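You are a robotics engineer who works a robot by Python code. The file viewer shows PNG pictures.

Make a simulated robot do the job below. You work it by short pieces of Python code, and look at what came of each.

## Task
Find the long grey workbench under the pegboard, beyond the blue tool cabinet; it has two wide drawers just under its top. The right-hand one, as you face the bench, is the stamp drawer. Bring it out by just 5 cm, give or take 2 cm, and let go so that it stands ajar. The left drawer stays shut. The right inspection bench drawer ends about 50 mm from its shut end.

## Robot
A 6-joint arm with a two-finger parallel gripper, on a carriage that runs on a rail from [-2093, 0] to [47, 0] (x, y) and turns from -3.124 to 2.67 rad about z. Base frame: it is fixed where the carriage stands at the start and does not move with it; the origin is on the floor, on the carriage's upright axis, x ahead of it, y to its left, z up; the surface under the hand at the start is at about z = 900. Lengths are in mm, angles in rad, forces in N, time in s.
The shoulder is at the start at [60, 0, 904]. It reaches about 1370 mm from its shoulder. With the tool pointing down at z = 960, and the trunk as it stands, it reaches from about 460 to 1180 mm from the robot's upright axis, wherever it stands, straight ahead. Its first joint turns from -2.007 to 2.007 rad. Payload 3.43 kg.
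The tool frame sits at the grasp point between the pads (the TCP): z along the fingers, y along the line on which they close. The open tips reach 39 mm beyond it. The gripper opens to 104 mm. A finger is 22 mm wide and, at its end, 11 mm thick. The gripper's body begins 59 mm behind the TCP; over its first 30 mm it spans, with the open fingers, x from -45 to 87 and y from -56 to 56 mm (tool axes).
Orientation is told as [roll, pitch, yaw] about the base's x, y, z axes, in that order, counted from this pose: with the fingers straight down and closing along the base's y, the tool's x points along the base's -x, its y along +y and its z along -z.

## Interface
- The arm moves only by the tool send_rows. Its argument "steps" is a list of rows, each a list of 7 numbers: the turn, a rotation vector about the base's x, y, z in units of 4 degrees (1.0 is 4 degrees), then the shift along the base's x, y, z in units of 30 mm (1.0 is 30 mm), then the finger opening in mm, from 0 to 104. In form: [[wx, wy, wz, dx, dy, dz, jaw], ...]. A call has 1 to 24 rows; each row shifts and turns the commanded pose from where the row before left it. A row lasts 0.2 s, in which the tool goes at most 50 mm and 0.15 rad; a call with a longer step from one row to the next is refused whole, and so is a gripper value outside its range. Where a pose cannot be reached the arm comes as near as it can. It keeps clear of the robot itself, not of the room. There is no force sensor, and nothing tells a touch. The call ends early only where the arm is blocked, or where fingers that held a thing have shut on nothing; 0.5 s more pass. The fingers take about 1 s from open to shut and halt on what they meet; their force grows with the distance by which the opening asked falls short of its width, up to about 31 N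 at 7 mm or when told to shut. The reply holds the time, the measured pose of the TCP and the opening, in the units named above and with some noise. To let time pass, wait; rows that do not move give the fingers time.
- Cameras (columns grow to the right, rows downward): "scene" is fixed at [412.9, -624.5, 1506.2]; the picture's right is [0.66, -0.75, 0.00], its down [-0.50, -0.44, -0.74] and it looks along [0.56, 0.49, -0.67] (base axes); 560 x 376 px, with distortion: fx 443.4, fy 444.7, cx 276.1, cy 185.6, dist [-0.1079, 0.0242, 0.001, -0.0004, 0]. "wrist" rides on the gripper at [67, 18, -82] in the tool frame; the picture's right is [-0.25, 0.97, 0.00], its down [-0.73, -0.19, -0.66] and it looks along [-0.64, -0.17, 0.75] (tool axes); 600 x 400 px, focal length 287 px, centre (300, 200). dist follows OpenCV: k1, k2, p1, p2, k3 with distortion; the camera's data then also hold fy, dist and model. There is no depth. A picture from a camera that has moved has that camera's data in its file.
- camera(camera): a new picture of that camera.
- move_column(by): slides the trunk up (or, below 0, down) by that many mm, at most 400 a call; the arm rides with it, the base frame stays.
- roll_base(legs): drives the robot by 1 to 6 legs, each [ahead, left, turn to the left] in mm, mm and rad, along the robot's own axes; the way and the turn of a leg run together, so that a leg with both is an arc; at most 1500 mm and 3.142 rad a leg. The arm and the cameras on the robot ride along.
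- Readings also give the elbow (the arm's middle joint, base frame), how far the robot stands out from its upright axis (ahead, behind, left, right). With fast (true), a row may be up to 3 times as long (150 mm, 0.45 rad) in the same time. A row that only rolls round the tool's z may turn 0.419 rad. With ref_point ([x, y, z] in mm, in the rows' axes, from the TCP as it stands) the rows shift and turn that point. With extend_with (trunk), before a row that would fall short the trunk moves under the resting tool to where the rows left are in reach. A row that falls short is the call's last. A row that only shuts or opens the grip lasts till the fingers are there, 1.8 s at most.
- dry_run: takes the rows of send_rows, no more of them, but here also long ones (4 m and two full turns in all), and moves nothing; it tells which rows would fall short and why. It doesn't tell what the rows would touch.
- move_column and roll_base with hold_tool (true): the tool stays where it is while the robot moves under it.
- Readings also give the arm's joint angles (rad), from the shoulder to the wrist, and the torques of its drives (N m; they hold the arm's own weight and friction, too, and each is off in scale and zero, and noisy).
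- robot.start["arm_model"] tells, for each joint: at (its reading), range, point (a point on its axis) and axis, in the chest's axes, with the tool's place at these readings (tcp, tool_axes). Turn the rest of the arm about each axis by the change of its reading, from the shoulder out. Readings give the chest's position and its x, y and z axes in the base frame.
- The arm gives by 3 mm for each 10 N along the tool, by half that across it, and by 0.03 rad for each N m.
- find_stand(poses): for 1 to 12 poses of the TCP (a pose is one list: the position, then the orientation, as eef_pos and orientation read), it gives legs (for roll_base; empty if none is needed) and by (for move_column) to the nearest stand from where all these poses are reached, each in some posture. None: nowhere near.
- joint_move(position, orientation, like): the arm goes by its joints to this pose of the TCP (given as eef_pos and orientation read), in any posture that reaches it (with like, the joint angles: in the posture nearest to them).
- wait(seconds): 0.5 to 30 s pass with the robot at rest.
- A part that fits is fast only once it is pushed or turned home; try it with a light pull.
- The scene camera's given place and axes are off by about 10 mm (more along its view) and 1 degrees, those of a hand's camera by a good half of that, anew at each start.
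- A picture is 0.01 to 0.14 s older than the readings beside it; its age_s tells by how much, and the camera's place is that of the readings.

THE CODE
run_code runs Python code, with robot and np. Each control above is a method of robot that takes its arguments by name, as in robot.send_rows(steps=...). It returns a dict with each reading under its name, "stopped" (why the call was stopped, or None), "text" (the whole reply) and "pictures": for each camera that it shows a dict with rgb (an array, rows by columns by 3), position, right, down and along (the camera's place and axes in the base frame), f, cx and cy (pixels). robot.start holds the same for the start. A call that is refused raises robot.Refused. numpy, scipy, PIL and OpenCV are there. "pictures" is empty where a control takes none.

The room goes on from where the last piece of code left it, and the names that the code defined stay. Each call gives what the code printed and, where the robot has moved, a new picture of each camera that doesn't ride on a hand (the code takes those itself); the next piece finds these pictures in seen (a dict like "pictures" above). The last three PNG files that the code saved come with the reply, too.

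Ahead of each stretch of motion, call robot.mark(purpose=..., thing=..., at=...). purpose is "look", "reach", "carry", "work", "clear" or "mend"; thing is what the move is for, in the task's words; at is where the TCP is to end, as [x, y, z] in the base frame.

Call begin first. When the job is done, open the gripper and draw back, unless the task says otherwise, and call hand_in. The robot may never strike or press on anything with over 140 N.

Request:
begin()

```text
The code runs in /workdir/runs/start0.
time_s: 0.0
eef_pos: [989.0, 15.3, 1114.1]
orientation: [0.001, -0.001, -0.002]
opening: 103.9
joint angles: [-0.017, 0.686, 0.0, 1.157, 0.0, 1.297, 0.017]
joint torques: [-3.01, -63.01, -4.0, -16.27, 0.37, -0.67, 0.26]
elbow: [533.1, 5.6, 1407.9]
trunk travel left (down, up): [-519.0, 471.0]
robot x, y, heading: [-4.7, -0.7, -0.006]
stands out: [1037.0, 2323.0, 387.0, 247.0]
chest position: [-0.3, -0.7, 903.4]
chest axes: [[1.0, 0.0, 0.0], [0.0, 1.0, 0.0], [0.0, 0.0, 1.0]]
at 0 s; pictures: scene
```

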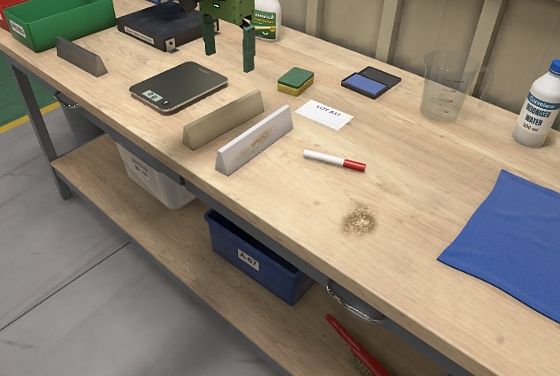

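```python
from PIL import Image
import json
for k,v in robot.start.items():
    if k!='pictures': print(k, v)
def save(p,name,scale=2):
    im=Image.fromarray(p['rgb']); im=im.resize((im.width*scale,im.height*scale),Image.LANCZOS); im.save(name)
r=robot.camera(camera='wrist')
p=r['pictures']['wrist']; print({k:v for k,v in p.items() if k!='rgb'})
save(p,'w0.png')
r=robot.camera(camera='scene')
p=r['pictures']['scene']; print({k:v for k,v in p.items() if k!='rgb'})
save(p,'s0.png')
```

```text
stopped None
text time_s: 0.0
eef_pos: [989.0, 15.3, 1114.1]
orientation: [0.001, -0.001, -0.002]
opening: 103.9
joint angles: [-0.017, 0.686, 0.0, 1.157, 0.0, 1.297, 0.017]
joint torques: [-3.01, -63.01, -4.0, -16.27, 0.37, -0.67, 0.26]
elbow: [533.1, 5.6, 1407.9]
trunk travel left (down, up): [-519.0, 471.0]
robot x, y, heading: [-4.7, -0.7, -0.006]
stands out: [1037.0, 2323.0, 387.0, 247.0]
chest position: [-0.3, -0.7, 903.4]
chest axes: [[1.0, 0.0, 0.0], [0.0, 1.0, 0.0], [0.0, 0.0, 1.0]]
time_s 0.0
eef_pos [989.0, 15.3, 1114.1]
orientation [0.001, -0.001, -0.002]
opening 103.9
joint angles [-0.017, 0.686, 0.0, 1.157, 0.0, 1.297, 0.017]
joint torques [-3.01, -63.01, -4.0, -16.27, 0.37, -0.67, 0.26]
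elbow [533.1, 5.6, 1407.9]
trunk travel left (down, up) [-519.0, 471.0]
robot x, y, heading [-4.7, -0.7, -0.006]
stands out [1037.0, 2323.0, 387.0, 247.0]
chest position [-0.3, -0.7, 903.4]
chest axes [[1.0, 0.0, 0.0], [0.0, 1.0, 0.0], [0.0, 0.0, 1.0]]
arm_model {'at': [-0.01693, 0.68661, 0.0, 1.1575, 0.0, 1.29765, 0.01676], 'range': [[-1.95477, 1.95477], [-0.31416, 2.70526], [0.0, 0.0], [0.03491, 2.56563], [-2.86234, 2.86234], [-2.00713, 2.00713], [-3.00197, 3.00197]], 'point': [[60.0, 0.0, -100.0], [60.0, 0.0, 0.0], [191.2, 2.2, 160.1], [533.2, 8.0, 504.3], [687.4, 10.6, 509.2], [988.6, 15.7, 424.8], [988.6, 15.7, 354.8]], 'axis': [[0.0, 0.0, -1.0], [-0.0169, 0.9999, 0.0], [0.0, 0.0, 0.0], [-0.0169, 0.9999, 0.0], [0.9628, 0.0162, -0.2699], [-0.0169, 0.9999, -0.0001], [-0.0001, -0.0001, -1.0]], 'slides': [False, False, False, False, False, False, False], 'tcp': [988.6, 15.7, 210.3], 'tool_axes': [[-1.0, -0.0001, 0.0001], [-0.0001, 1.0, -0.0001], [-0.0001, -0.0001, -1.0]]}
{'position': array([ 922. ,   34. , 1197.3]), 'right': array([ 2.521e-01,  9.677e-01, -9.000e-04]), 'down': array([ 0.7302, -0.1897,  0.6564]), 'along': array([ 0.635 , -0.1661, -0.7544]), 'f': 287.3, 'cx': 300.0, 'cy': 200.0, 'age_s': 0.074}
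{'position': array([ 412.9, -624.5, 1506.2]), 'right': array([ 0.6628, -0.7488,  0.    ]), 'down': array([-0.5006, -0.4431, -0.7437]), 'along': array([ 0.5569,  0.4929, -0.6685]), 'f': 443.4, 'cx': 276.1, 'cy': 185.6, 'fy': 444.7, 'dist': array([-0.1079,  0.0242,  0.001 , -0.0004,  0.    ]), 'model': 'radial', 'age_s': 0.069}
at 0 s; pictures: w0.png, s0.png
```

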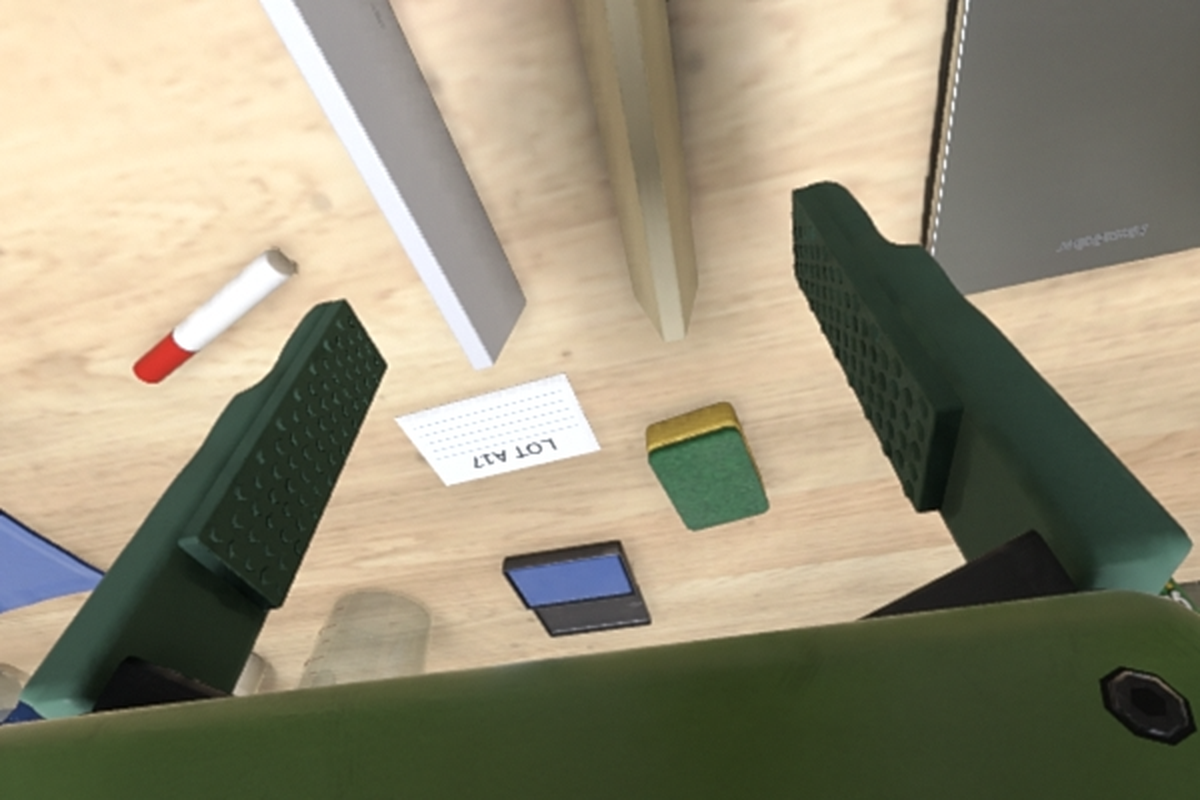

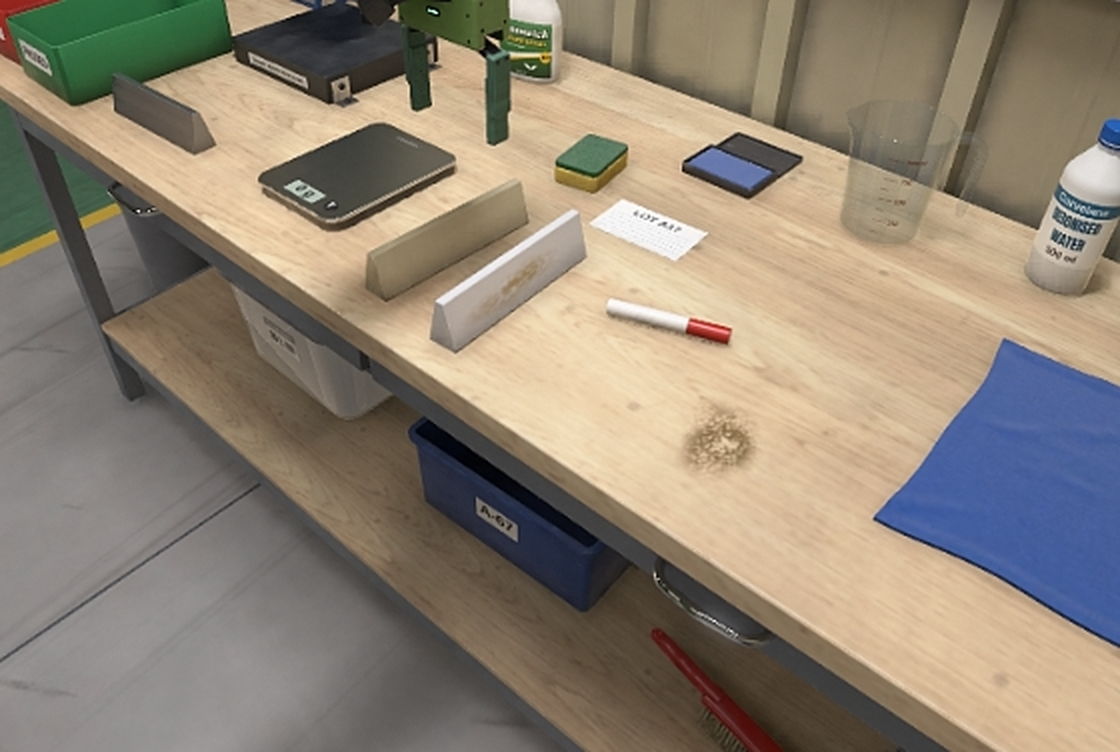

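```python
import cv2
S=r['pictures']['scene']
def ray(p,u,v):
    if 'dist' in p:
        K=np.array([[p['f'],0,p['cx']],[0,p.get('fy',p['f']),p['cy']],[0,0,1]])
        x,y=cv2.undistortPoints(np.array([[[u,v]]],float),K,np.array(p['dist']))[0,0]
    else:
        x,y=(u-p['cx'])/p['f'],(v-p['cy'])/p['f']
    d=x*np.array(p['right'])+y*np.array(p['down'])+np.array(p['along'])
    return np.array(p['position'],float),d/np.linalg.norm(d)
def hit(p,u,v,ax,val):
    o,d=ray(p,u,v); return o+d*(val-o[ax])/d[ax]
def proj(p,P):
    q=np.array(P,float)-p['position']; c=np.array([q@p['right'],q@p['down'],q@p['along']])
    if 'dist' in p:
        K=np.array([[p['f'],0,p['cx']],[0,p.get('fy',p['f']),p['cy']],[0,0,1]])
        return cv2.projectPoints(c[None],np.zeros(3),np.zeros(3),K,np.array(p['dist']))[0][0,0]
    return np.array([p['cx']+p['f']*c[0]/c[2],p['cy']+p['f']*c[1]/c[2]])
def crop(p,box,name,scale=8):
    im=Image.fromarray(p['rgb'] if isinstance(p,dict) else p).crop(box); im=im.resize((im.width*scale,im.height*scale),Image.BICUBIC); im.save(name)
ims=[robot.camera(camera='scene')['pictures']['scene']['rgb'].astype(float) for i in range(8)]
S0=dict(S); S0['rgb']=np.mean(ims,0).round().astype(np.uint8)
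crop(S0,(300,250,430,350),'c1.png',8)
crop(S0,(0,40,130,140),'c2.png',8)
crop(S0,(140,140,270,240),'c3.png',8)
np.set_printoptions(precision=1,suppress=True)
for uv in [(0,65),(370,330),(650,520),(975,740)]:
    print(uv,hit(S,uv[0]/2,uv[1]/2,2,900))
for uv in [(570,55),(780,130),(1020,230)]:
    print(uv,hit(S,uv[0]/2,uv[1]/2,2,900))
```

```text
(0, 65) [ 875.5 1124.1  900. ]
(370, 330) [837.   14.5 900. ]
(650, 520) [ 830.2 -368.1  900. ]
(975, 740) [ 823.4 -668.2  900. ]
(570, 55) [1550.8  341.3  900. ]
(780, 130) [1548.2  -75.7  900. ]
(1020, 230) [1524.1 -450.1  900. ]
at 0 s; pictures: c1.png, c2.png, c3.png
```

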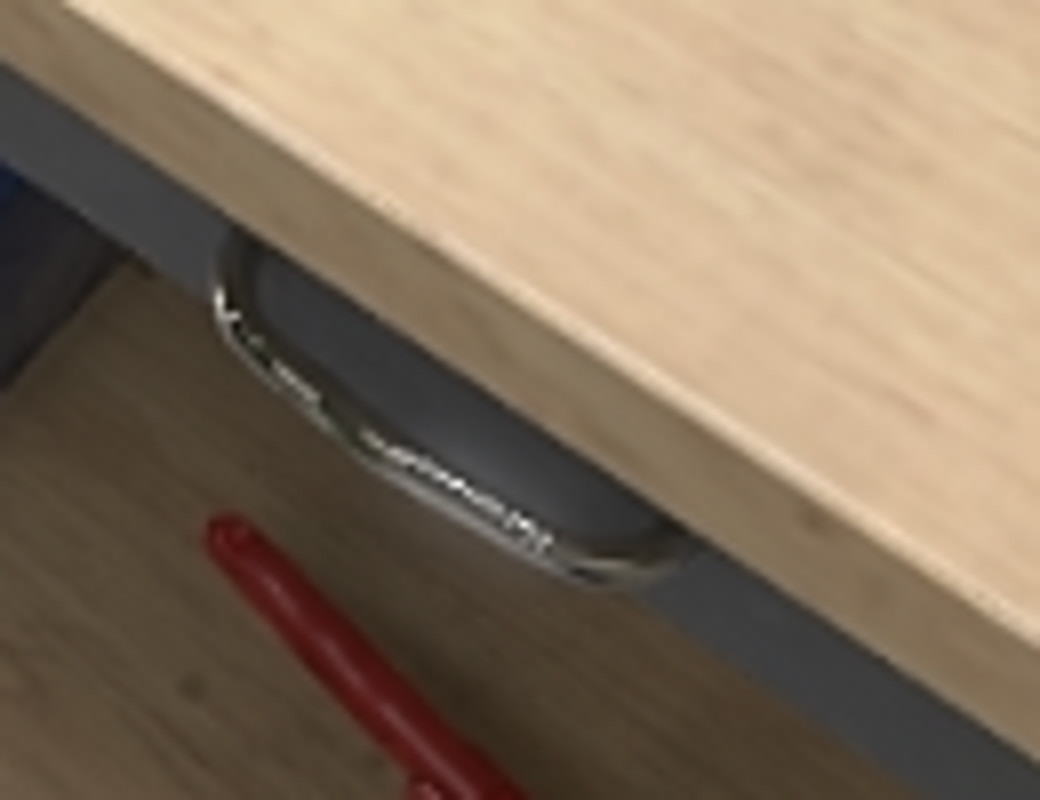

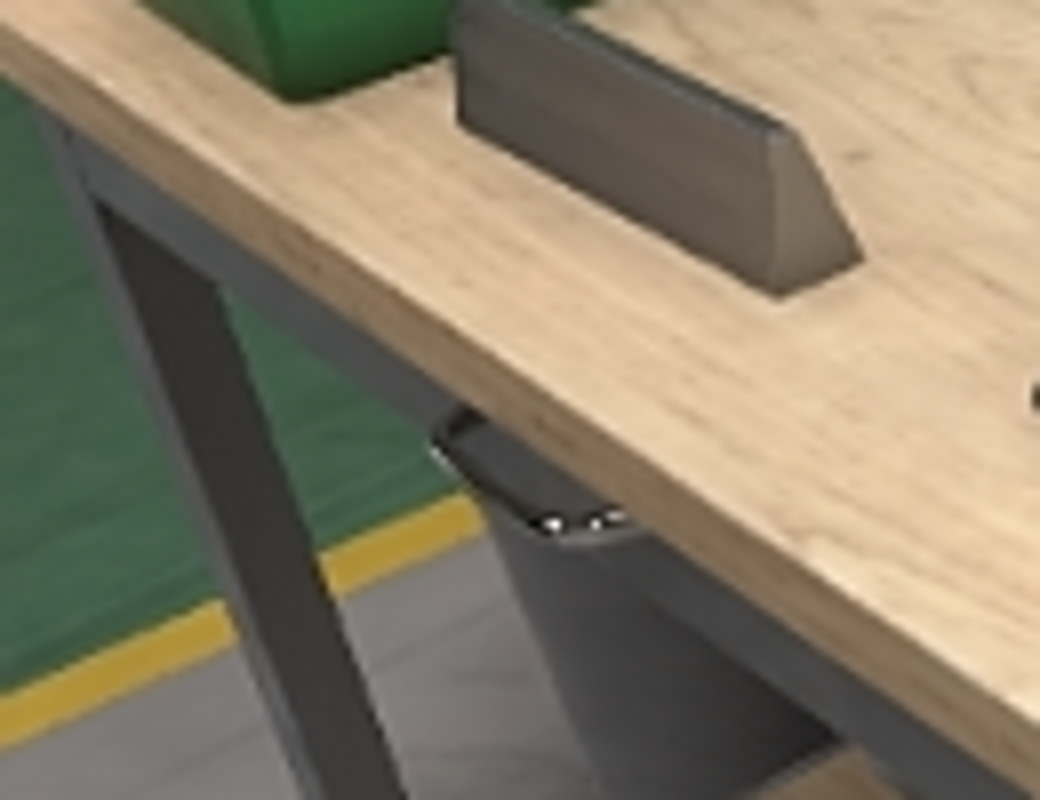

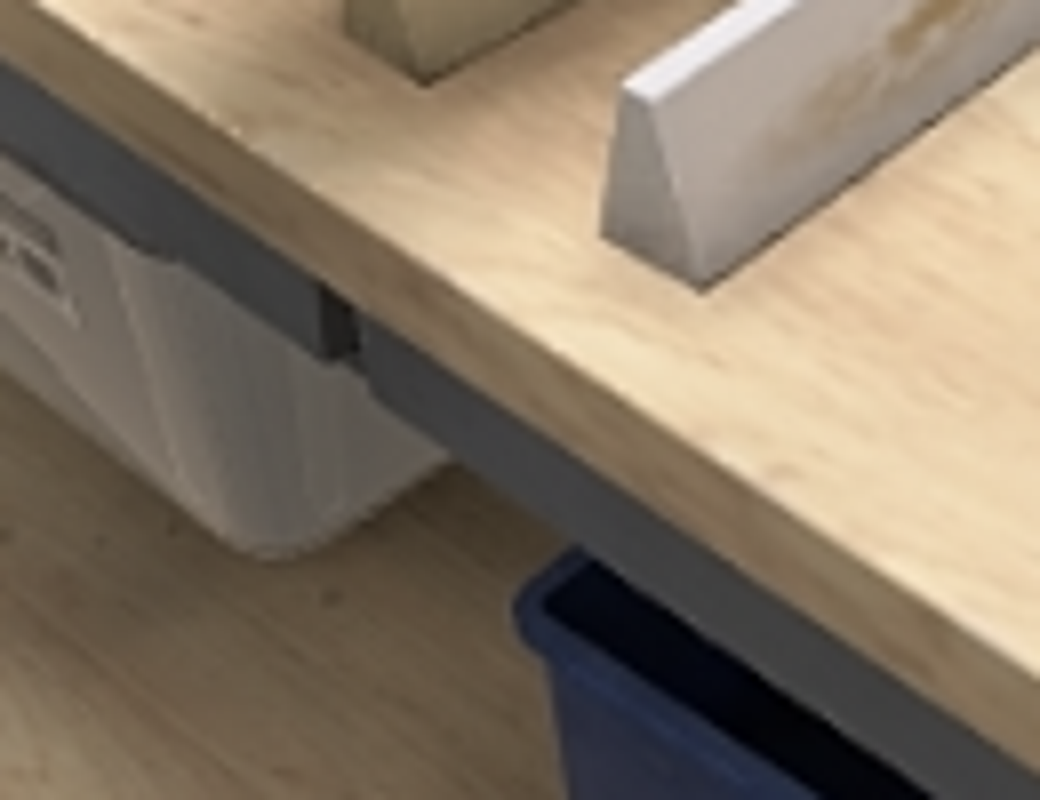

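```python
def c1(u,v): return (300+u/8-0.5,250+v/8-0.5)
def c2(u,v): return (0+u/8-0.5,40+v/8-0.5)
def c3(u,v): return (140+u/8-0.5,140+v/8-0.5)
print('top edge')
for uv in [c2(0,5),c2(1035,715),c3(40,0),c3(1035,680),c1(60,0),c1(1035,650)]:
    print(hit(S,*uv,2,900))
print('under edge')
for uv,x in [(c3(0,60),838),(c3(1035,770),830),(c1(0,60),825),(c1(1035,760),820)]:
    print(hit(S,*uv,0,x))
for x in [800,815,830,845]:
    print(x,'R handle',hit(S,*c1(390,460),0,x),hit(S,*c1(225,310),0,x),hit(S,*c1(590,570),0,x),'L',hit(S,*c2(490,495),0,x+25))
for x in [840,855,870]:
    print(x,'front bottom',hit(S,*c1(0,170),0,x),hit(S,*c1(930,795),0,x),hit(S,*c3(325,360),0,x+10),hit(S,*c3(375,395),0,x+10))
from scipy.spatial.transform import Rotation as Rot
R0=np.diag([-1.,1,-1])
def Rof(o): return Rot.from_euler('xyz',o).as_matrix()@R0
def oof(R): return Rot.from_matrix(R@R0.T).as_euler('xyz')
W0=robot.camera(camera='wrist')['pictures']['wrist']
# cross check of cameras on table things
for nm,w,s in [('card',(396,418),(676,261)),('card',(565,375),(589,223)),('card',(600,449),(622,199)),('card',(447,486),(709,233))]:
    print(nm,hit(W0,w[0]/2,w[1]/2,2,900),hit(S,s[0]/2,s[1]/2,2,900))
```

```text
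top edge
[ 845.9 1054.   900. ]
[835.2 225.4 900. ]
[834.4 159.8 900. ]
[ 828.  -239.2  900. ]
[ 828. -330.  900.]
[ 825.2 -571.3  900. ]
under edge
[838.  200.  856.2]
[ 830.  -236.8  865.1]
[ 825.  -316.7  871. ]
[ 820.  -580.6  876. ]
800 R handle [ 800.  -443.   865.6] [ 800.  -398.6  877.7] [ 800.  -490.9  874.3] L [825.  591.7 839.1]
815 R handle [ 815.  -435.9  840.7] [ 815.  -389.9  853.3] [ 815.  -485.8  849.8] L [840.  636.  814.9]
830 R handle [ 830.  -428.9  815.9] [ 830.  -381.1  829. ] [ 830.  -480.6  825.4] L [855.  680.3 790.6]
845 R handle [ 845.  -421.9  791.1] [ 845.  -372.4  804.6] [ 845.  -475.4  800.9] L [870.  724.5 766.3]
840 front bottom [ 840.  -307.5  807.2] [ 840.  -562.7  811.1] [850.   69.  802.4] [850.   45.8 802.3]
855 front bottom [ 855.  -296.3  782.7] [ 855.  -560.5  786.7] [865.   92.8 778.3] [865.   68.8 778.2]
870 front bottom [ 870.  -285.2  758.1] [ 870.  -558.3  762.3] [880.  116.6 754.1] [880.   91.8 754. ]
card [1152.4 -175.   900. ] [1162.4 -158.2  900. ]
card [1145.2  -48.3  900. ] [1157.4  -27.5  900. ]
card [1218.8  -43.6  900. ] [1231.   -22.7  900. ]
card [1228.9 -170.9  900. ] [1239.8 -153.6  900. ]
at 0 s; pictures: none, as the robot has not moved
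```

```python
np.set_printoptions(precision=3,suppress=True)
am=robot.start['arm_model']
def fk(q,chest=np.array([0,0,903.4])):
    R=np.eye(3); t=np.zeros(3); pts=[]
    for i in range(7):
        a=np.array(am['axis'][i]); pt=np.array(am['point'][i])
        pts.append(R@pt+t+chest)
        if np.linalg.norm(a)<.5: continue
        Ri=Rot.from_rotvec(a/np.linalg.norm(a)*(q[i]-am['at'][i])).as_matrix()
        t=t+R@(pt-Ri@pt); R=R@Ri
    return R@np.array(am['tcp'])+t+chest, R@np.array(am['tool_axes']).T, pts
from scipy.optimize import least_squares
def ik(P,R,q0):
    def f(q):
        p,r_,_=fk(q); return np.r_[(p-P)/300,Rot.from_matrix(r_@R.T).as_rotvec(),1e-4*(q-q0)]
    return least_squares(f,q0).x
def rows_of(poses,P,R):
    rows=[]
    for p,r_,j in poses:
        w=Rot.from_matrix(r_@R.T).as_rotvec()/np.radians(4)
        rows.append([*map(float,w),*map(float,(p-P)/30),float(j)]); P,R=p,r_
    return rows
RA=np.array([[0,1,0],[0,0,1],[1,0,0.]]).T
RB=np.array([[0,-1,0],[0,0,-1],[1,0,0.]]).T
P0=np.array(robot.start['eef_pos']); Rs=Rof(robot.start['orientation'])
def bez(cp,t):
    cp=[np.array(c,float) for c in cp]
    while len(cp)>1: cp=[a*(1-t)+b*t for a,b in zip(cp[:-1],cp[1:])]
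    return cp[0]
for nm,Rg in [('A',RA),('B',RB)]:
    rv=Rot.from_matrix(Rg@Rs.T).as_rotvec(); N=20
    poses=[(bez([P0,[700,-300,1114],[680,-440,830]],(i+1)/N),Rot.from_rotvec(rv*(i+1)/N).as_matrix()@Rs,104) for i in range(N)]
    q=np.array(robot.start['joint angles'])
    print(nm,oof(Rg))
    for p,r_,j in poses:
        q=ik(p,r_,q); print(p.round(),q,fk(q)[2][5].round())
    print(ik(np.array([805,-440,815]),Rg,q))
    print(robot.dry_run(steps=rows_of(poses,P0,Rs))['text'])
```

```text
A [ 1.571  0.    -1.571]
[ 961.  -16. 1113.] [ 0.032  0.62  -0.     1.293  0.067  1.168  0.006] [ 947.  -29. 1327.]
[ 934.  -46. 1111.] [ 0.083  0.564 -0.     1.412  0.143  1.05  -0.024] [ 906.  -70. 1323.]
[ 908.  -75. 1108.] [ 0.136  0.518 -0.     1.518  0.234  0.943 -0.074] [ 866. -110. 1315.]
[ 884. -104. 1103.] [ 0.191  0.48  -0.     1.613  0.344  0.848 -0.148] [ 827. -148. 1305.]
[ 861. -131. 1096.] [ 0.247  0.45  -0.     1.7    0.477  0.768 -0.247] [ 790. -184. 1292.]
[ 840. -158. 1088.] [ 0.304  0.429 -0.     1.779  0.635  0.704 -0.376] [ 753. -217. 1276.]
[ 820. -184. 1079.] [ 0.361  0.415 -0.     1.851  0.818  0.662 -0.53 ] [ 718. -248. 1257.]
[ 801. -209. 1069.] [ 0.417  0.41   0.     1.918  1.016  0.644 -0.703] [ 685. -277. 1236.]
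[ 783. -233. 1057.] [ 0.473  0.413  0.     1.979  1.218  0.652 -0.88 ] [ 654. -304. 1212.]
[ 767. -256. 1043.] [ 0.526  0.424  0.     2.035  1.407  0.684 -1.045] [ 624. -328. 1186.]
[ 752. -279. 1028.] [ 0.577  0.443  0.     2.085  1.575  0.737 -1.189] [ 597. -349. 1158.]
[ 739. -300. 1012.] [ 0.624  0.47   0.     2.13   1.717  0.806 -1.308] [ 572. -368. 1127.]
[ 727. -321.  994.] [ 0.667  0.504  0.     2.171  1.837  0.888 -1.404] [ 549. -385. 1095.]
[ 716. -340.  975.] [ 0.705  0.546 -0.     2.205  1.936  0.98  -1.478] [ 529. -399. 1061.]
[ 707. -359.  954.] [ 0.739  0.595 -0.     2.234  2.019  1.077 -1.533] [ 511. -411. 1026.]
[ 699. -377.  932.] [ 0.767  0.649 -0.     2.257  2.091  1.18  -1.574] [ 497. -421.  989.]
[ 692. -394.  909.] [ 0.79   0.708 -0.     2.273  2.153  1.285 -1.6  ] [ 485. -429.  951.]
[ 687. -410.  884.] [ 0.808  0.772 -0.     2.282  2.209  1.391 -1.614] [ 475. -434.  911.]
[ 683. -426.  858.] [ 0.82   0.839 -0.     2.284  2.262  1.497 -1.615] [ 469. -438.  871.]
[ 680. -440.  830.] [ 0.826  0.908 -0.     2.278  2.315  1.601 -1.603] [ 466. -440.  830.]
[ 0.692  0.951 -0.     2.072  2.446  1.48  -1.495]
would fall short: row 6, 7, 8, 9, 10, 11, 12, 13, 14, 15, 16, 17, 18, 19, 20 (row 6: the arm would meet the robot's body; short by 19.0 mm and 0.052 rad; no clear posture reaches the last pose from here; with extend_with the robot looks for a place from which the rows are in reach)
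B [-1.571  0.     1.571]
[ 961.  -16. 1113.] [ 0.004  0.62   0.     1.294 -0.062  1.165 -0.04 ] [ 947.   -3. 1327.]
[ 934.  -46. 1111.] [ 0.026  0.561  0.     1.419 -0.127  1.033 -0.087] [ 906.  -22. 1323.]
[ 908.  -75. 1108.] [ 0.05   0.509  0.     1.535 -0.194  0.9   -0.125] [ 866.  -41. 1315.]
[ 884. -104. 1103.] [ 0.078  0.464  0.     1.642 -0.269  0.766 -0.151] [ 827.  -60. 1305.]
[ 861. -131. 1096.] [ 0.108  0.427  0.     1.742 -0.358  0.629 -0.159] [ 790.  -79. 1292.]
[ 840. -158. 1088.] [ 0.142  0.396  0.     1.837 -0.475  0.49  -0.137] [ 753.  -99. 1276.]
[ 820. -184. 1079.] [ 0.18   0.374  0.     1.926 -0.658  0.352 -0.048] [ 718. -120. 1257.]
[ 801. -209. 1069.] [ 0.221  0.36   0.     2.009 -1.025  0.227  0.224] [ 685. -141. 1236.]
[ 783. -233. 1057.] [ 0.267  0.356  0.     2.086 -1.852  0.165  0.955] [ 654. -162. 1212.]
[ 767. -256. 1043.] [ 0.316  0.362  0.     2.156 -2.662  0.238  1.666] [ 624. -185. 1186.]
[ 752. -279. 1028.] [ 0.369  0.379  0.     2.219 -3.019  0.38   1.919] [ 597. -208. 1158.]
[ 739. -300. 1012.] [ 0.425  0.407  0.     2.274 -3.202  0.541  1.992] [ 572. -232. 1127.]
[ 727. -321.  994.] [ 0.482  0.446  0.     2.318 -3.324  0.707  1.996] [ 549. -256. 1095.]
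[ 716. -340.  975.] [ 0.54   0.496  0.     2.352 -3.422  0.872  1.966] [ 529. -281. 1061.]
[ 707. -359.  954.] [ 0.597  0.555  0.     2.373 -3.511  1.03   1.915] [ 511. -307. 1026.]
[ 699. -377.  932.] [ 0.651  0.621 -0.     2.381 -3.598  1.178  1.85 ] [ 497. -333.  989.]
[ 692. -394.  909.] [ 0.702  0.691 -0.     2.376 -3.687  1.31   1.777] [ 485. -359.  951.]
[ 687. -410.  884.] [ 0.749  0.763 -0.     2.356 -3.778  1.425  1.699] [ 475. -386.  911.]
[ 683. -426.  858.] [ 0.79   0.836 -0.     2.323 -3.872  1.522  1.618] [ 469. -413.  871.]
[ 680. -440.  830.] [ 0.826  0.908 -0.     2.278 -3.968  1.601  1.538] [ 466. -440.  830.]
[ 0.692  0.951 -0.     2.072 -3.837  1.48   1.647]
would fall short: row 10, 11, 12, 13, 14, 15, 16, 17, 18, 19, 20 (row 10: the arm would meet the robot's body; short by 26.0 mm and 0.087 rad; no clear posture reaches the last pose from here; with extend_with the robot looks for a place from which the rows are in reach)
at 0 s; pictures: scene
```

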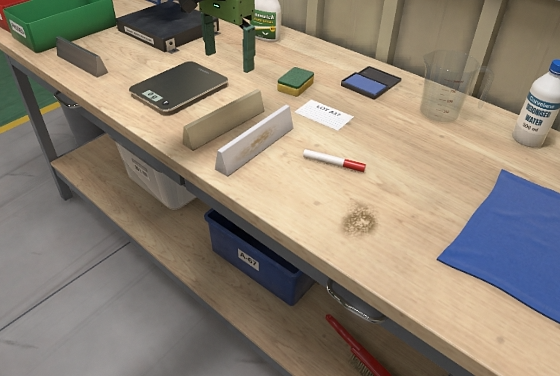

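```python
def tilt(R,deg): return Rot.from_rotvec([0,np.radians(deg),0]).as_matrix()@R
for nm,Rg in [('A',RA),('B',RB)]:
  for tl in [0,15]:
    o=list(map(float,oof(tilt(Rg,tl))))
    ps=[[x,-440,815]+o for x in (660,740,815)]
    print(nm,tl,robot.find_stand(poses=ps)['text'])
    ps+= [[680,-400,1000]+o]
    print(nm,tl,robot.find_stand(poses=ps)['text'])
```

```text
A 0 legs: [[0.0, 0.0, -0.524]]
by: 100.0
A 0 legs: [[0.0, 0.0, -0.524]]
by: 100.0
A 15 legs: [[0.0, 0.0, -0.524]]
by: 0.0
A 15 legs: [[0.0, 0.0, -0.524]]
by: 0.0
B 0 legs: [[0.0, 0.0, -0.524]]
by: 100.0
B 0 legs: [[0.0, 0.0, -0.524]]
by: 100.0
B 15 legs: [[0.0, 0.0, -0.524]]
by: 0.0
B 15 legs: [[0.0, 0.0, -0.524]]
by: 0.0
at 0 s; pictures: scene
```

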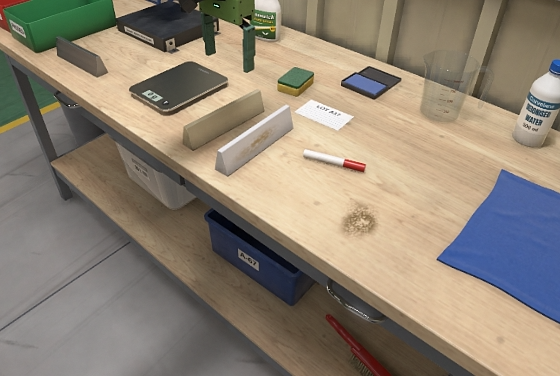

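```python
robot.mark(purpose='reach',thing='handle of the right-hand (stamp) drawer',at=[620,-400,1114])
r=robot.roll_base(legs=[[-280,0,-0.43]]); print(r['text'])
def avg(cam,n=6):
    rs=[robot.camera(camera=cam) for i in range(n)]
    ps=[x['pictures'][cam] for x in rs]
    p=dict(ps[-1]); p['rgb']=np.mean([x['rgb'].astype(float) for x in ps],0).round().astype(np.uint8)
    for k in ['position','right','down','along']: p[k]=np.mean([x[k] for x in ps],0)
    return p
W1=avg('wrist'); save(W1,'w1.png'); print({k:v for k,v in W1.items() if k!='rgb'})
```

```text
time_s: 2.2
eef_pos: [637.3, -390.7, 1112.9]
orientation: [0.0, 0.0, -0.421]
opening: 103.9
joint angles: [-0.017, 0.686, 0.0, 1.157, 0.0, 1.297, 0.017]
joint torques: [-3.83, -62.57, -3.74, -16.6, 0.28, -0.59, 0.21]
elbow: [219.0, -210.5, 1407.3]
trunk travel left (down, up): [-519.0, 471.0]
robot x, y, heading: [-271.9, -0.1, -0.417]
stands out: [1037.0, 1926.0, 387.0, 964.0]
chest position: [-270.9, 1.0, 902.7]
chest axes: [[0.912, -0.4101, 0.0001], [0.4101, 0.912, 0.0], [-0.0001, 0.0, 1.0]]
{'position': array([ 582.3, -347.3, 1197.6]), 'right': array([0.628, 0.778, 0.002]), 'down': array([ 0.586, -0.474,  0.657]), 'along': array([ 0.512, -0.411, -0.754]), 'f': 287.3, 'cx': 300.0, 'cy': 200.0, 'age_s': 0.075}
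at 2 s; pictures: scene, w1.png
```

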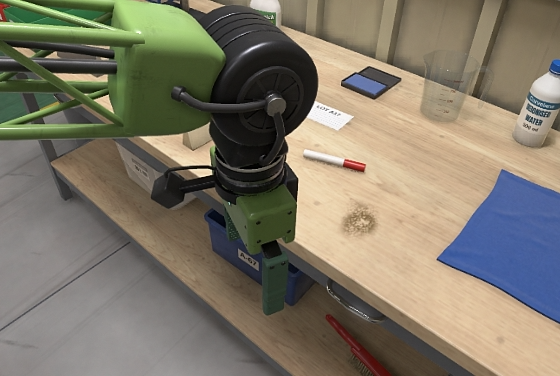

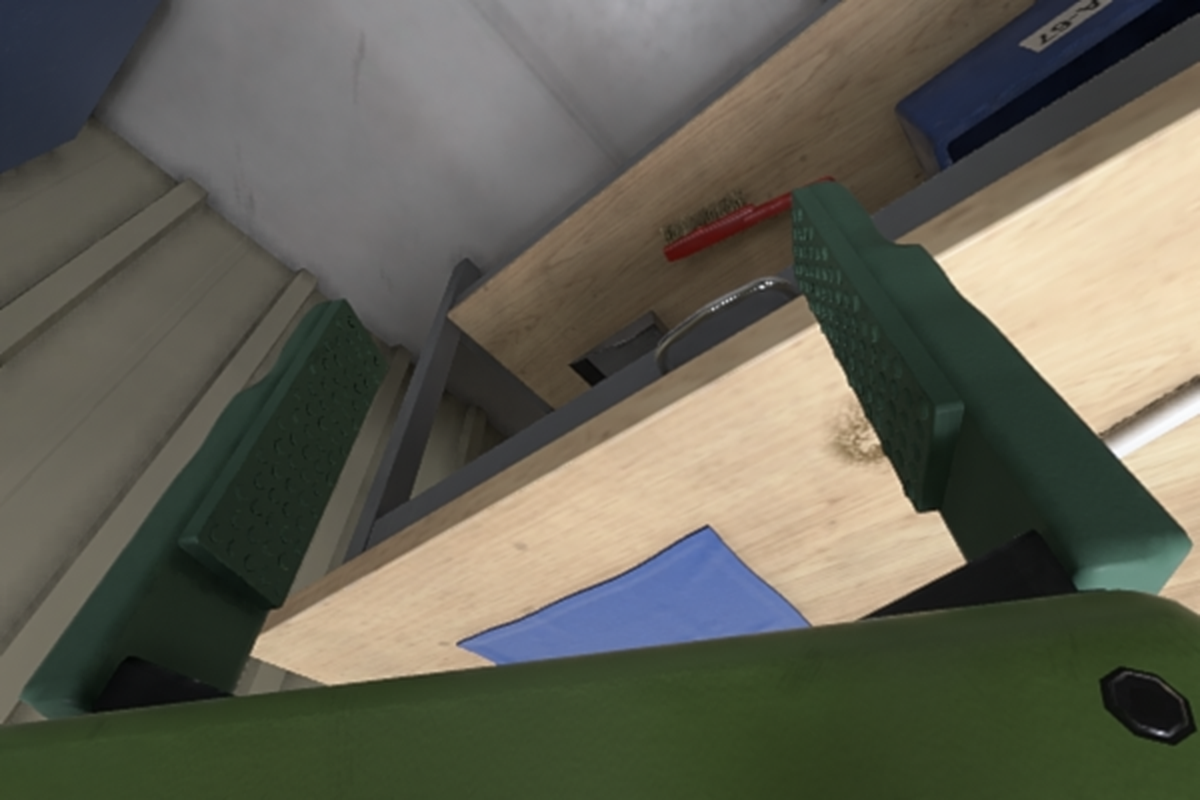

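```python
np.set_printoptions(precision=2,suppress=True)
crop(W1,(300,110,430,210),'c1.png',8)
def h2(u,v): return (u/2-0.25,v/2-0.25)
for uv in [(252,652),(600,440),(815,325),(950,250),(1195,110)]: print('edge',hit(W1,*h2(*uv),2,900))
print('cloth corner',hit(W1,*h2(708,526),2,900),hit(S,*h2(875,518),2,900))
print('stain',hit(W1,*h2(865,432),2,900),hit(S,*h2(718,440),2,900))
print('cabinet',hit(W1,*h2(97,115),2,0),hit(W1,*h2(165,0),2,0),'leg',hit(W1,*h2(465,260),2,0))
for x in [800,815,830,845]:
    print(x,hit(W1,*h2(715,306),0,x),hit(W1,*h2(662,350),0,x),hit(W1,*h2(775,284),0,x))
def chest(r): return np.array(r['chest position']),np.array(r['chest axes']).T
cP,cR=chest(r)
def fkw(q):
    p,R,pts=fk(q,np.zeros(3)); return cP+cR@p,cR@R,[cP+cR@x for x in pts]
def ikw(P,R,q0):
    q0=np.array(q0,float)
    def f(q):
        p,r_,_=fkw(q); return np.r_[(p-P)/300,Rot.from_matrix(r_@R.T).as_rotvec(),1e-4*(q-q0)]
    return least_squares(f,q0).x
q0=np.array(r['joint angles']); print(fkw(q0)[0])
for Rg in (RA,RB):
  for g in ([0,1,0,1.7,-.6,-1,1.6],[0,1,0,1.7,-.6,-1,-1.6],[0,1,0,1.7,2.5,1,-1.6]):
    print(ikw(np.array([690,-450,820]),Rg,g),ikw(np.array([810,-450,820]),Rg,g))
```

```text
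edge [  828.96 -1041.63   900.  ]
edge [ 813.83 -533.96  900.  ]
edge [ 819.43 -368.04  900.  ]
edge [ 820.4  -287.39  900.  ]
edge [ 819.69 -173.41  900.  ]
cloth corner [ 951.55 -527.4   900.  ] [ 962.13 -516.01  900.  ]
stain [ 927.86 -380.13  900.  ] [ 949.43 -358.46  900.  ]
cabinet [  217.29 -1296.85     0.  ] [  214.29 -1009.46     0.  ] leg [ 870.72 -974.15    0.  ]
800 [ 800.   -419.12  850.49] [ 800.   -465.51  862.62] [ 800.   -376.72  866.82]
815 [ 815.   -424.07  826.58] [ 815.   -473.65  839.54] [ 815.   -378.75  844.03]
830 [ 830.   -429.01  802.66] [ 830.   -481.8   816.46] [ 830.   -380.78  821.24]
845 [ 845.   -433.96  778.74] [ 845.   -489.94  793.38] [ 845.   -382.8   798.45]
[ 637.29 -390.11 1113.89]
[ 0.13  1.   -0.    1.78 -0.58 -1.27  1.77] [ 0.06  1.09  0.    1.49 -0.56 -1.08  1.86]
[ 0.13  1.    0.    1.78 -0.58 -1.27 -4.52] [ 0.06  1.09 -0.    1.49 -0.56 -1.08 -4.43]
[ 0.13  1.    0.    1.78  2.56  1.27 -1.38] [ 0.06  1.08 -0.    1.49  2.59  1.08 -1.28]
[ 0.13  1.   -0.    1.78 -0.58 -1.27 -1.38] [ 0.06  1.08  0.    1.49 -0.56 -1.08 -1.28]
[ 0.13  1.   -0.    1.78 -0.58 -1.27 -1.38] [ 0.06  1.08 -0.    1.49 -0.56 -1.08 -1.28]
[ 0.13  1.   -0.    1.78  2.56  1.27 -4.52] [ 0.06  1.08  0.    1.49  2.59  1.08 -4.43]
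at 2 s; pictures: c1.png
```

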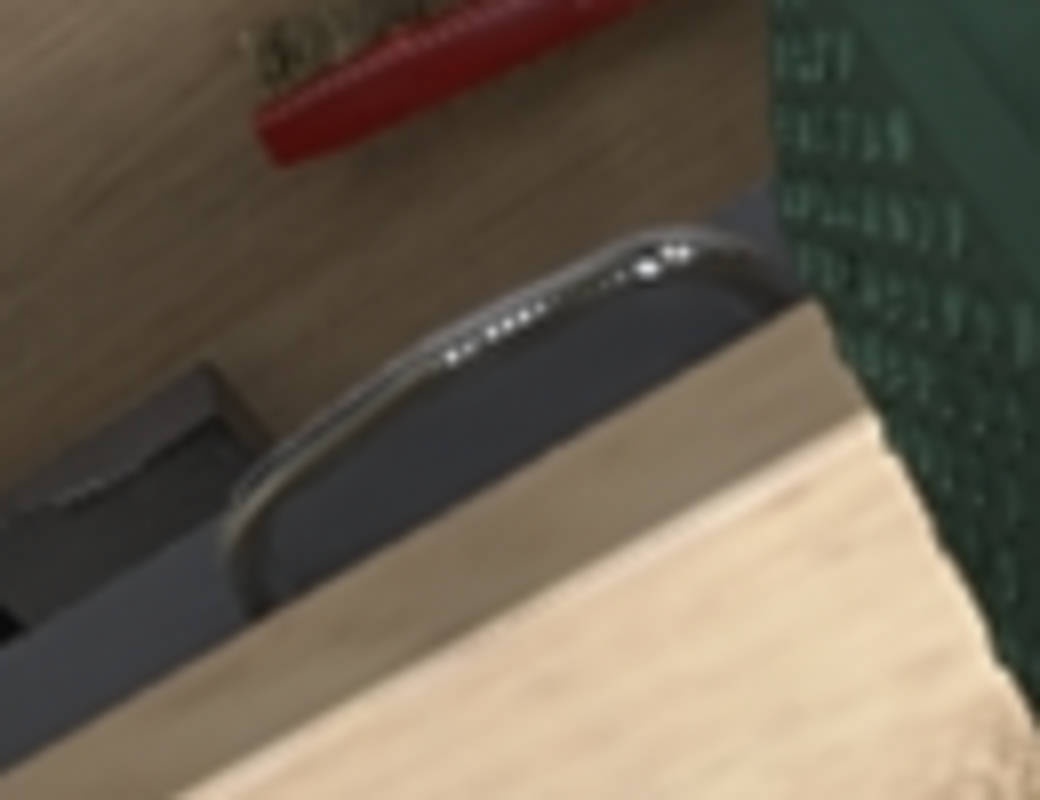

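```python
Pa=np.array([700,-440,812.])
q1=ikw(Pa,RA,[0,1,0,1.7,-.6,-1,1.6]); q1[2]=0
mx=0
for t in np.linspace(0,1,11):
    p,R,pts=fkw(q0+(q1-q0)*t); tip=max((p+R@np.array([0,s*65,39]))[0] for s in (1,-1)); mx=max(mx,tip); print(p,round(tip))
if mx<790:
    robot.mark(purpose='reach',thing='handle of the right-hand (stamp) drawer',at=Pa.tolist())
    r=robot.joint_move(position=Pa.tolist(),orientation=oof(RA).tolist(),like=q1.tolist()); print(r['text'])
    W2=avg('wrist'); save(W2,'w2.png'); print({k:v for k,v in W2.items() if k!='rgb'})
```

```text
[ 637.29 -390.11 1113.89] 664
[ 666.33 -427.67 1058.72] 707
[ 691.42 -460.42 1009.94] 745
[ 712.64 -486.31  967.28] 776
[ 729.74 -503.83  930.27] 799
[ 742.11 -512.18  898.47] 814
[ 748.87 -511.29  871.54] 820
[ 748.95 -501.86  849.36] 816
[ 741.33 -485.37  831.96] 801
[ 725.17 -463.89  819.49] 775
[ 700. -440.  812.] 739
at 2 s; pictures: none, as the robot has not moved
```

```python
Pa=np.array([615,-440,815.])
q1=ikw(Pa,RA,[0,1,0,1.7,-.6,-1,1.6]); q1[2]=0; print(q1)
mx=0
for t in np.linspace(0,1,11):
    p,R,pts=fkw(q0+(q1-q0)*t); tip=max((p+R@np.array([0,s*65,39]))[0] for s in (1,-1)); mx=max(mx,tip); print(p,round(tip))
if mx<780:
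    robot.mark(purpose='reach',thing='handle of the right-hand (stamp) drawer',at=Pa.tolist())
    r=robot.joint_move(position=Pa.tolist(),orientation=oof(RA).tolist(),like=q1.tolist()); print(r['text'])
    W2=avg('wrist'); save(W2,'w2.png'); print({k:v for k,v in W2.items() if k!='rgb'})
```

```text
[ 0.17  0.97  0.    1.94 -0.61 -1.38  1.7 ]
[ 637.29 -390.11 1113.89] 664
[ 659.97 -431.75 1054.91] 701
[ 677.68 -467.77 1002.79] 730
[ 690.83 -495.82  957.31] 753
[ 699.39 -514.24  918.12] 768
[ 702.92 -522.21  884.97] 775
[ 700.61 -519.83  857.79] 772
[ 691.47 -508.15  836.81] 758
[ 674.55 -489.1   822.46] 734
[ 649.15 -465.34  815.14] 699
[ 615. -440.  815.] 654
time_s: 8.4
eef_pos: [614.5, -439.5, 814.3]
orientation: [1.569, 0.004, -1.574]
opening: 103.9
joint angles: [0.169, 0.972, 0.0, 1.944, -0.604, -1.382, 1.7]
joint torques: [-3.52, -66.83, -3.27, -7.07, 0.68, -2.1, 0.19]
elbow: [277.3, -357.5, 1253.7]
trunk travel left (down, up): [-519.0, 471.0]
robot x, y, heading: [-268.1, 0.4, -0.423]
stands out: [1030.0, 1926.0, 387.0, 965.0]
chest position: [-271.3, 1.0, 902.7]
chest axes: [[0.9119, -0.4104, -0.0001], [0.4104, 0.9119, 0.0], [0.0001, -0.0001, 1.0]]
{'position': array([ 533.7, -372. ,  834.3]), 'right': array([ 0.  , -0.26,  0.97]), 'down': array([-0.66, -0.73, -0.19]), 'along': array([ 0.75, -0.64, -0.17]), 'f': 287.3, 'cx': 300.0, 'cy': 200.0, 'age_s': 0.077}
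at 8 s; pictures: scene, w2.png
```

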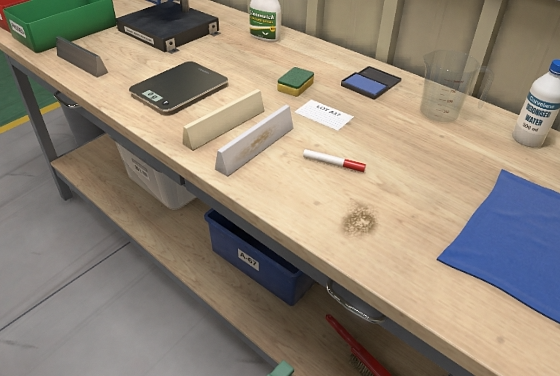

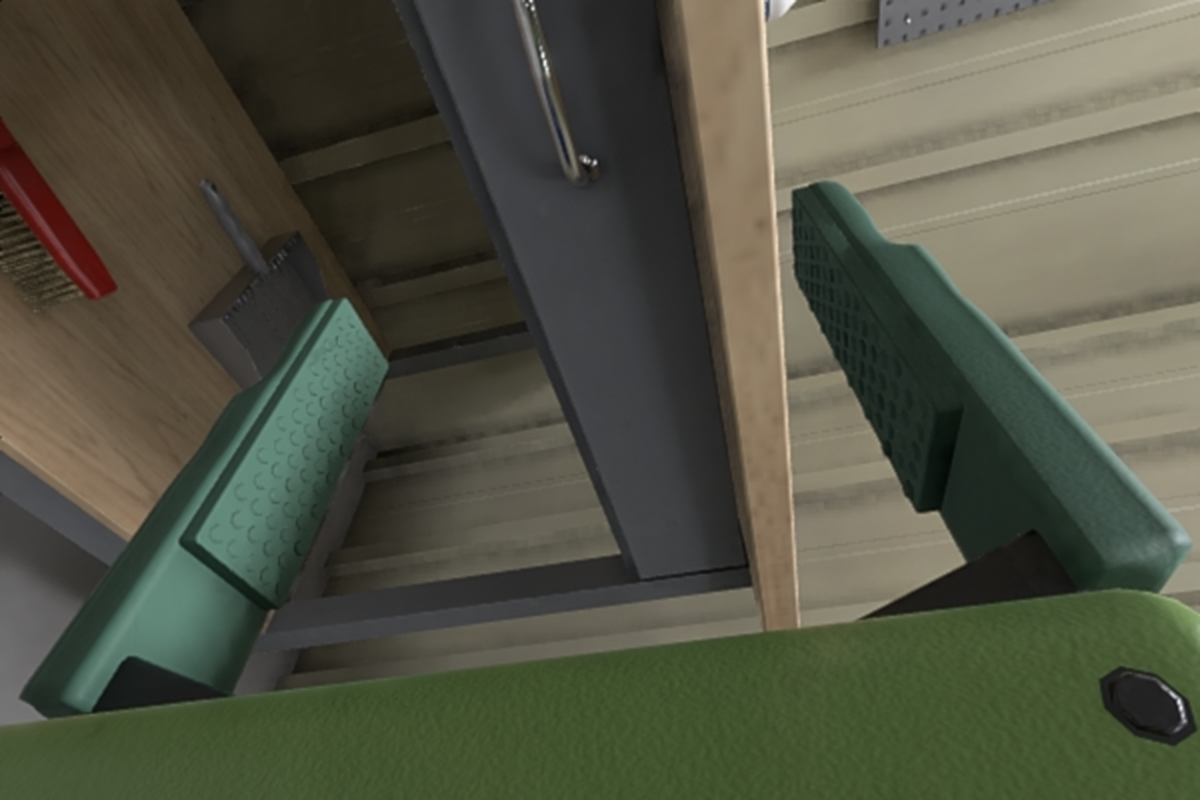

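```python
crop(W2,(190,0,400,130),'c1.png',6)
for x in (815,830):
    print('bar',[hit(W2,*h2(*uv),0,x) for uv in [(524,2),(537,55),(553,105),(572,165)]])
for x in (850,865):
    print('foot',hit(W2,*h2(587,168),0,x))
    print('front bottom',[hit(W2,*h2(*uv),0,x) for uv in [(412,2),(520,275),(640,578)]])
print('top under',[hit(W2,*h2(*uv),0,820) for uv in [(678,2),(722,300),(765,625)]])
print('top upper',[hit(W2,*h2(*uv),0,820) for uv in [(765,2),(783,300),(798,625)]])
def w1(u,v): return (300+u/8-0.5,110+v/8-0.5)
for z in (805,812,820): print(z,[hit(W1,*w1(*uv),2,z) for uv in [(240,550),(290,470),(370,400),(450,355),(560,300),(670,250),(770,290)]])
for z in (750,760,770): print('front',z,[hit(W1,*h2(*uv),2,z) for uv in [(378,520),(556,411),(875,212),(1190,20)]])
S1=avg('scene')
```

```text
bar [array([ 815.  , -394.83,  795.57]), array([ 815.  , -413.89,  794.55]), array([ 815.  , -434.26,  795.1 ]), array([ 815.  , -461.68,  795.75])]
bar [array([ 830.  , -396.04,  793.51]), array([ 830.  , -416.13,  792.43]), array([ 830.  , -437.57,  793.01]), array([ 830.  , -466.46,  793.69])]
foot [ 850.   -476.43  798.33]
front bottom [array([ 850.  , -384.58,  741.43]), array([ 850.  , -528.03,  740.99]), array([ 850.  , -878.78,  740.04])]
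foot [ 865.   -481.38  796.62]
front bottom [array([ 865.  , -385.18,  737.02]), array([ 865.  , -535.42,  736.56]), array([ 865.  , -902.81,  735.57])]
top under [array([ 820.  , -411.51,  856.22]), array([ 820.  , -557.98,  856.47]), array([ 820.  , -946.9 ,  852.28])]
top upper [array([ 820.  , -420.7 ,  890.85]), array([ 820.  , -566.92,  890.31]), array([ 820.  , -955.28,  884.37])]
805 [array([ 842.14, -491.7 ,  805.  ]), array([ 831.76, -471.82,  805.  ]), array([ 827.73, -449.62,  805.  ]), array([ 828.82, -431.48,  805.  ]), array([ 831.6 , -408.16,  805.  ]), array([ 835.25, -386.19,  805.  ]), array([ 855.36, -375.24,  805.  ])]
812 [array([ 837.5 , -489.12,  812.  ]), array([ 827.31, -469.6 ,  812.  ]), array([ 823.36, -447.8 ,  812.  ]), array([ 824.42, -429.98,  812.  ]), array([ 827.16, -407.08,  812.  ]), array([ 830.74, -385.49,  812.  ]), array([ 850.49, -374.74,  812.  ])]
820 [array([ 832.21, -486.18,  820.  ]), array([ 822.23, -467.07,  820.  ]), array([ 818.36, -445.71,  820.  ]), array([ 819.4 , -428.26,  820.  ]), array([ 822.08, -405.84,  820.  ]), array([ 825.59, -384.7 ,  820.  ]), array([ 844.92, -374.17,  820.  ])]
front 750 [array([ 865.13, -934.85,  750.  ]), array([ 868.08, -636.97,  750.  ]), array([ 868.49, -293.7 ,  750.  ]), array([871.72, -82.97, 750.  ])]
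front 760 [array([ 858.81, -921.72,  760.  ]), array([ 861.69, -630.5 ,  760.  ]), array([ 862.1, -294.9,  760. ]), array([865.26, -88.88, 760.  ])]
front 770 [array([ 852.49, -908.6 ,  770.  ]), array([ 855.31, -624.03,  770.  ]), array([ 855.7, -296.1,  770. ]), array([858.79, -94.78, 770.  ])]
at 8 s; pictures: c1.png
```

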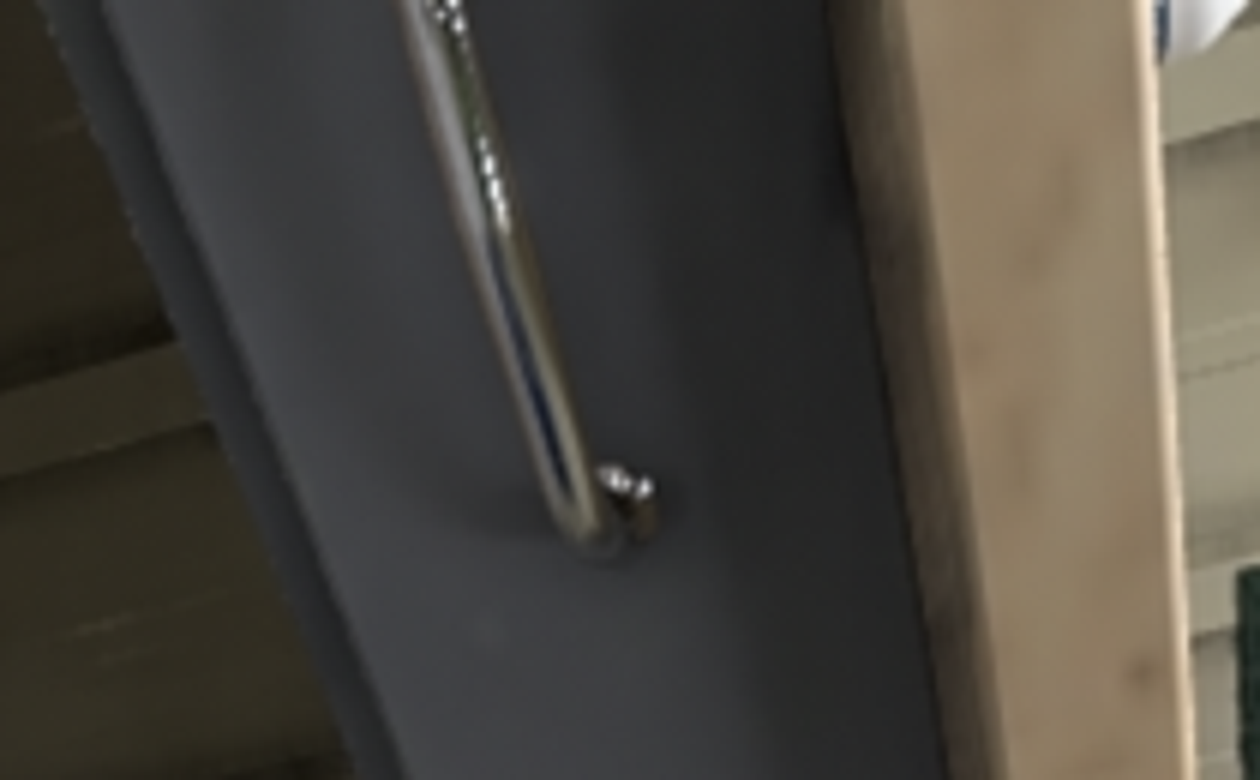

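```python
def go(P,R,jaw,n,ease=True):
    global r
    P0=np.array(r['eef_pos']); Rs=Rof(r['orientation']); j0=min(r['opening'],104)
    rv=Rot.from_matrix(R@Rs.T).as_rotvec()
    ts=[(i+1)/n for i in range(n)]
    if ease: ts=[.5*t+.5*(3*t*t-2*t**3) for t in ts]
    poses=[(P0+(np.array(P)-P0)*t,Rot.from_rotvec(rv*t).as_matrix()@Rs,j0+(jaw-j0)*t) for t in ts]
    r=robot.send_rows(steps=rows_of(poses,P0,Rs)); print(r['text'])
robot.mark(purpose='reach',thing='handle of the right-hand (stamp) drawer',at=[765,-435,795])
go([765,-435,795],RA,44,6)
W3=avg('wrist'); save(W3,'w3.png'); print({k:v for k,v in W3.items() if k!='rgb'})
```

```text
time_s: 10.2
eef_pos: [764.4, -436.0, 796.2]
orientation: [1.574, -0.003, -1.564]
opening: 43.8
joint angles: [0.072, 1.079, 0.0, 1.613, -0.545, -1.183, 1.796]
joint torques: [-3.46, -72.36, -3.12, -10.27, 0.67, -1.98, 0.18]
elbow: [337.6, -323.6, 1189.0]
joints allow a turn about the tool's z of: [1.222, -4.712]
trunk travel left (down, up): [-519.0, 471.0]
robot x, y, heading: [-268.1, 0.4, -0.423]
stands out: [1155.0, 1926.0, 387.0, 965.0]
chest position: [-271.4, 1.0, 902.7]
chest axes: [[0.9119, -0.4104, 0.0], [0.4104, 0.9119, 0.0], [0.0, 0.0, 1.0]]
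{'position': array([ 680.4, -368.7,  813. ]), 'right': array([-0.  , -0.25,  0.97]), 'down': array([-0.65, -0.73, -0.19]), 'along': array([ 0.76, -0.63, -0.16]), 'f': 287.3, 'cx': 300.0, 'cy': 200.0, 'age_s': 0.07}
at 10 s; pictures: scene, w3.png
```

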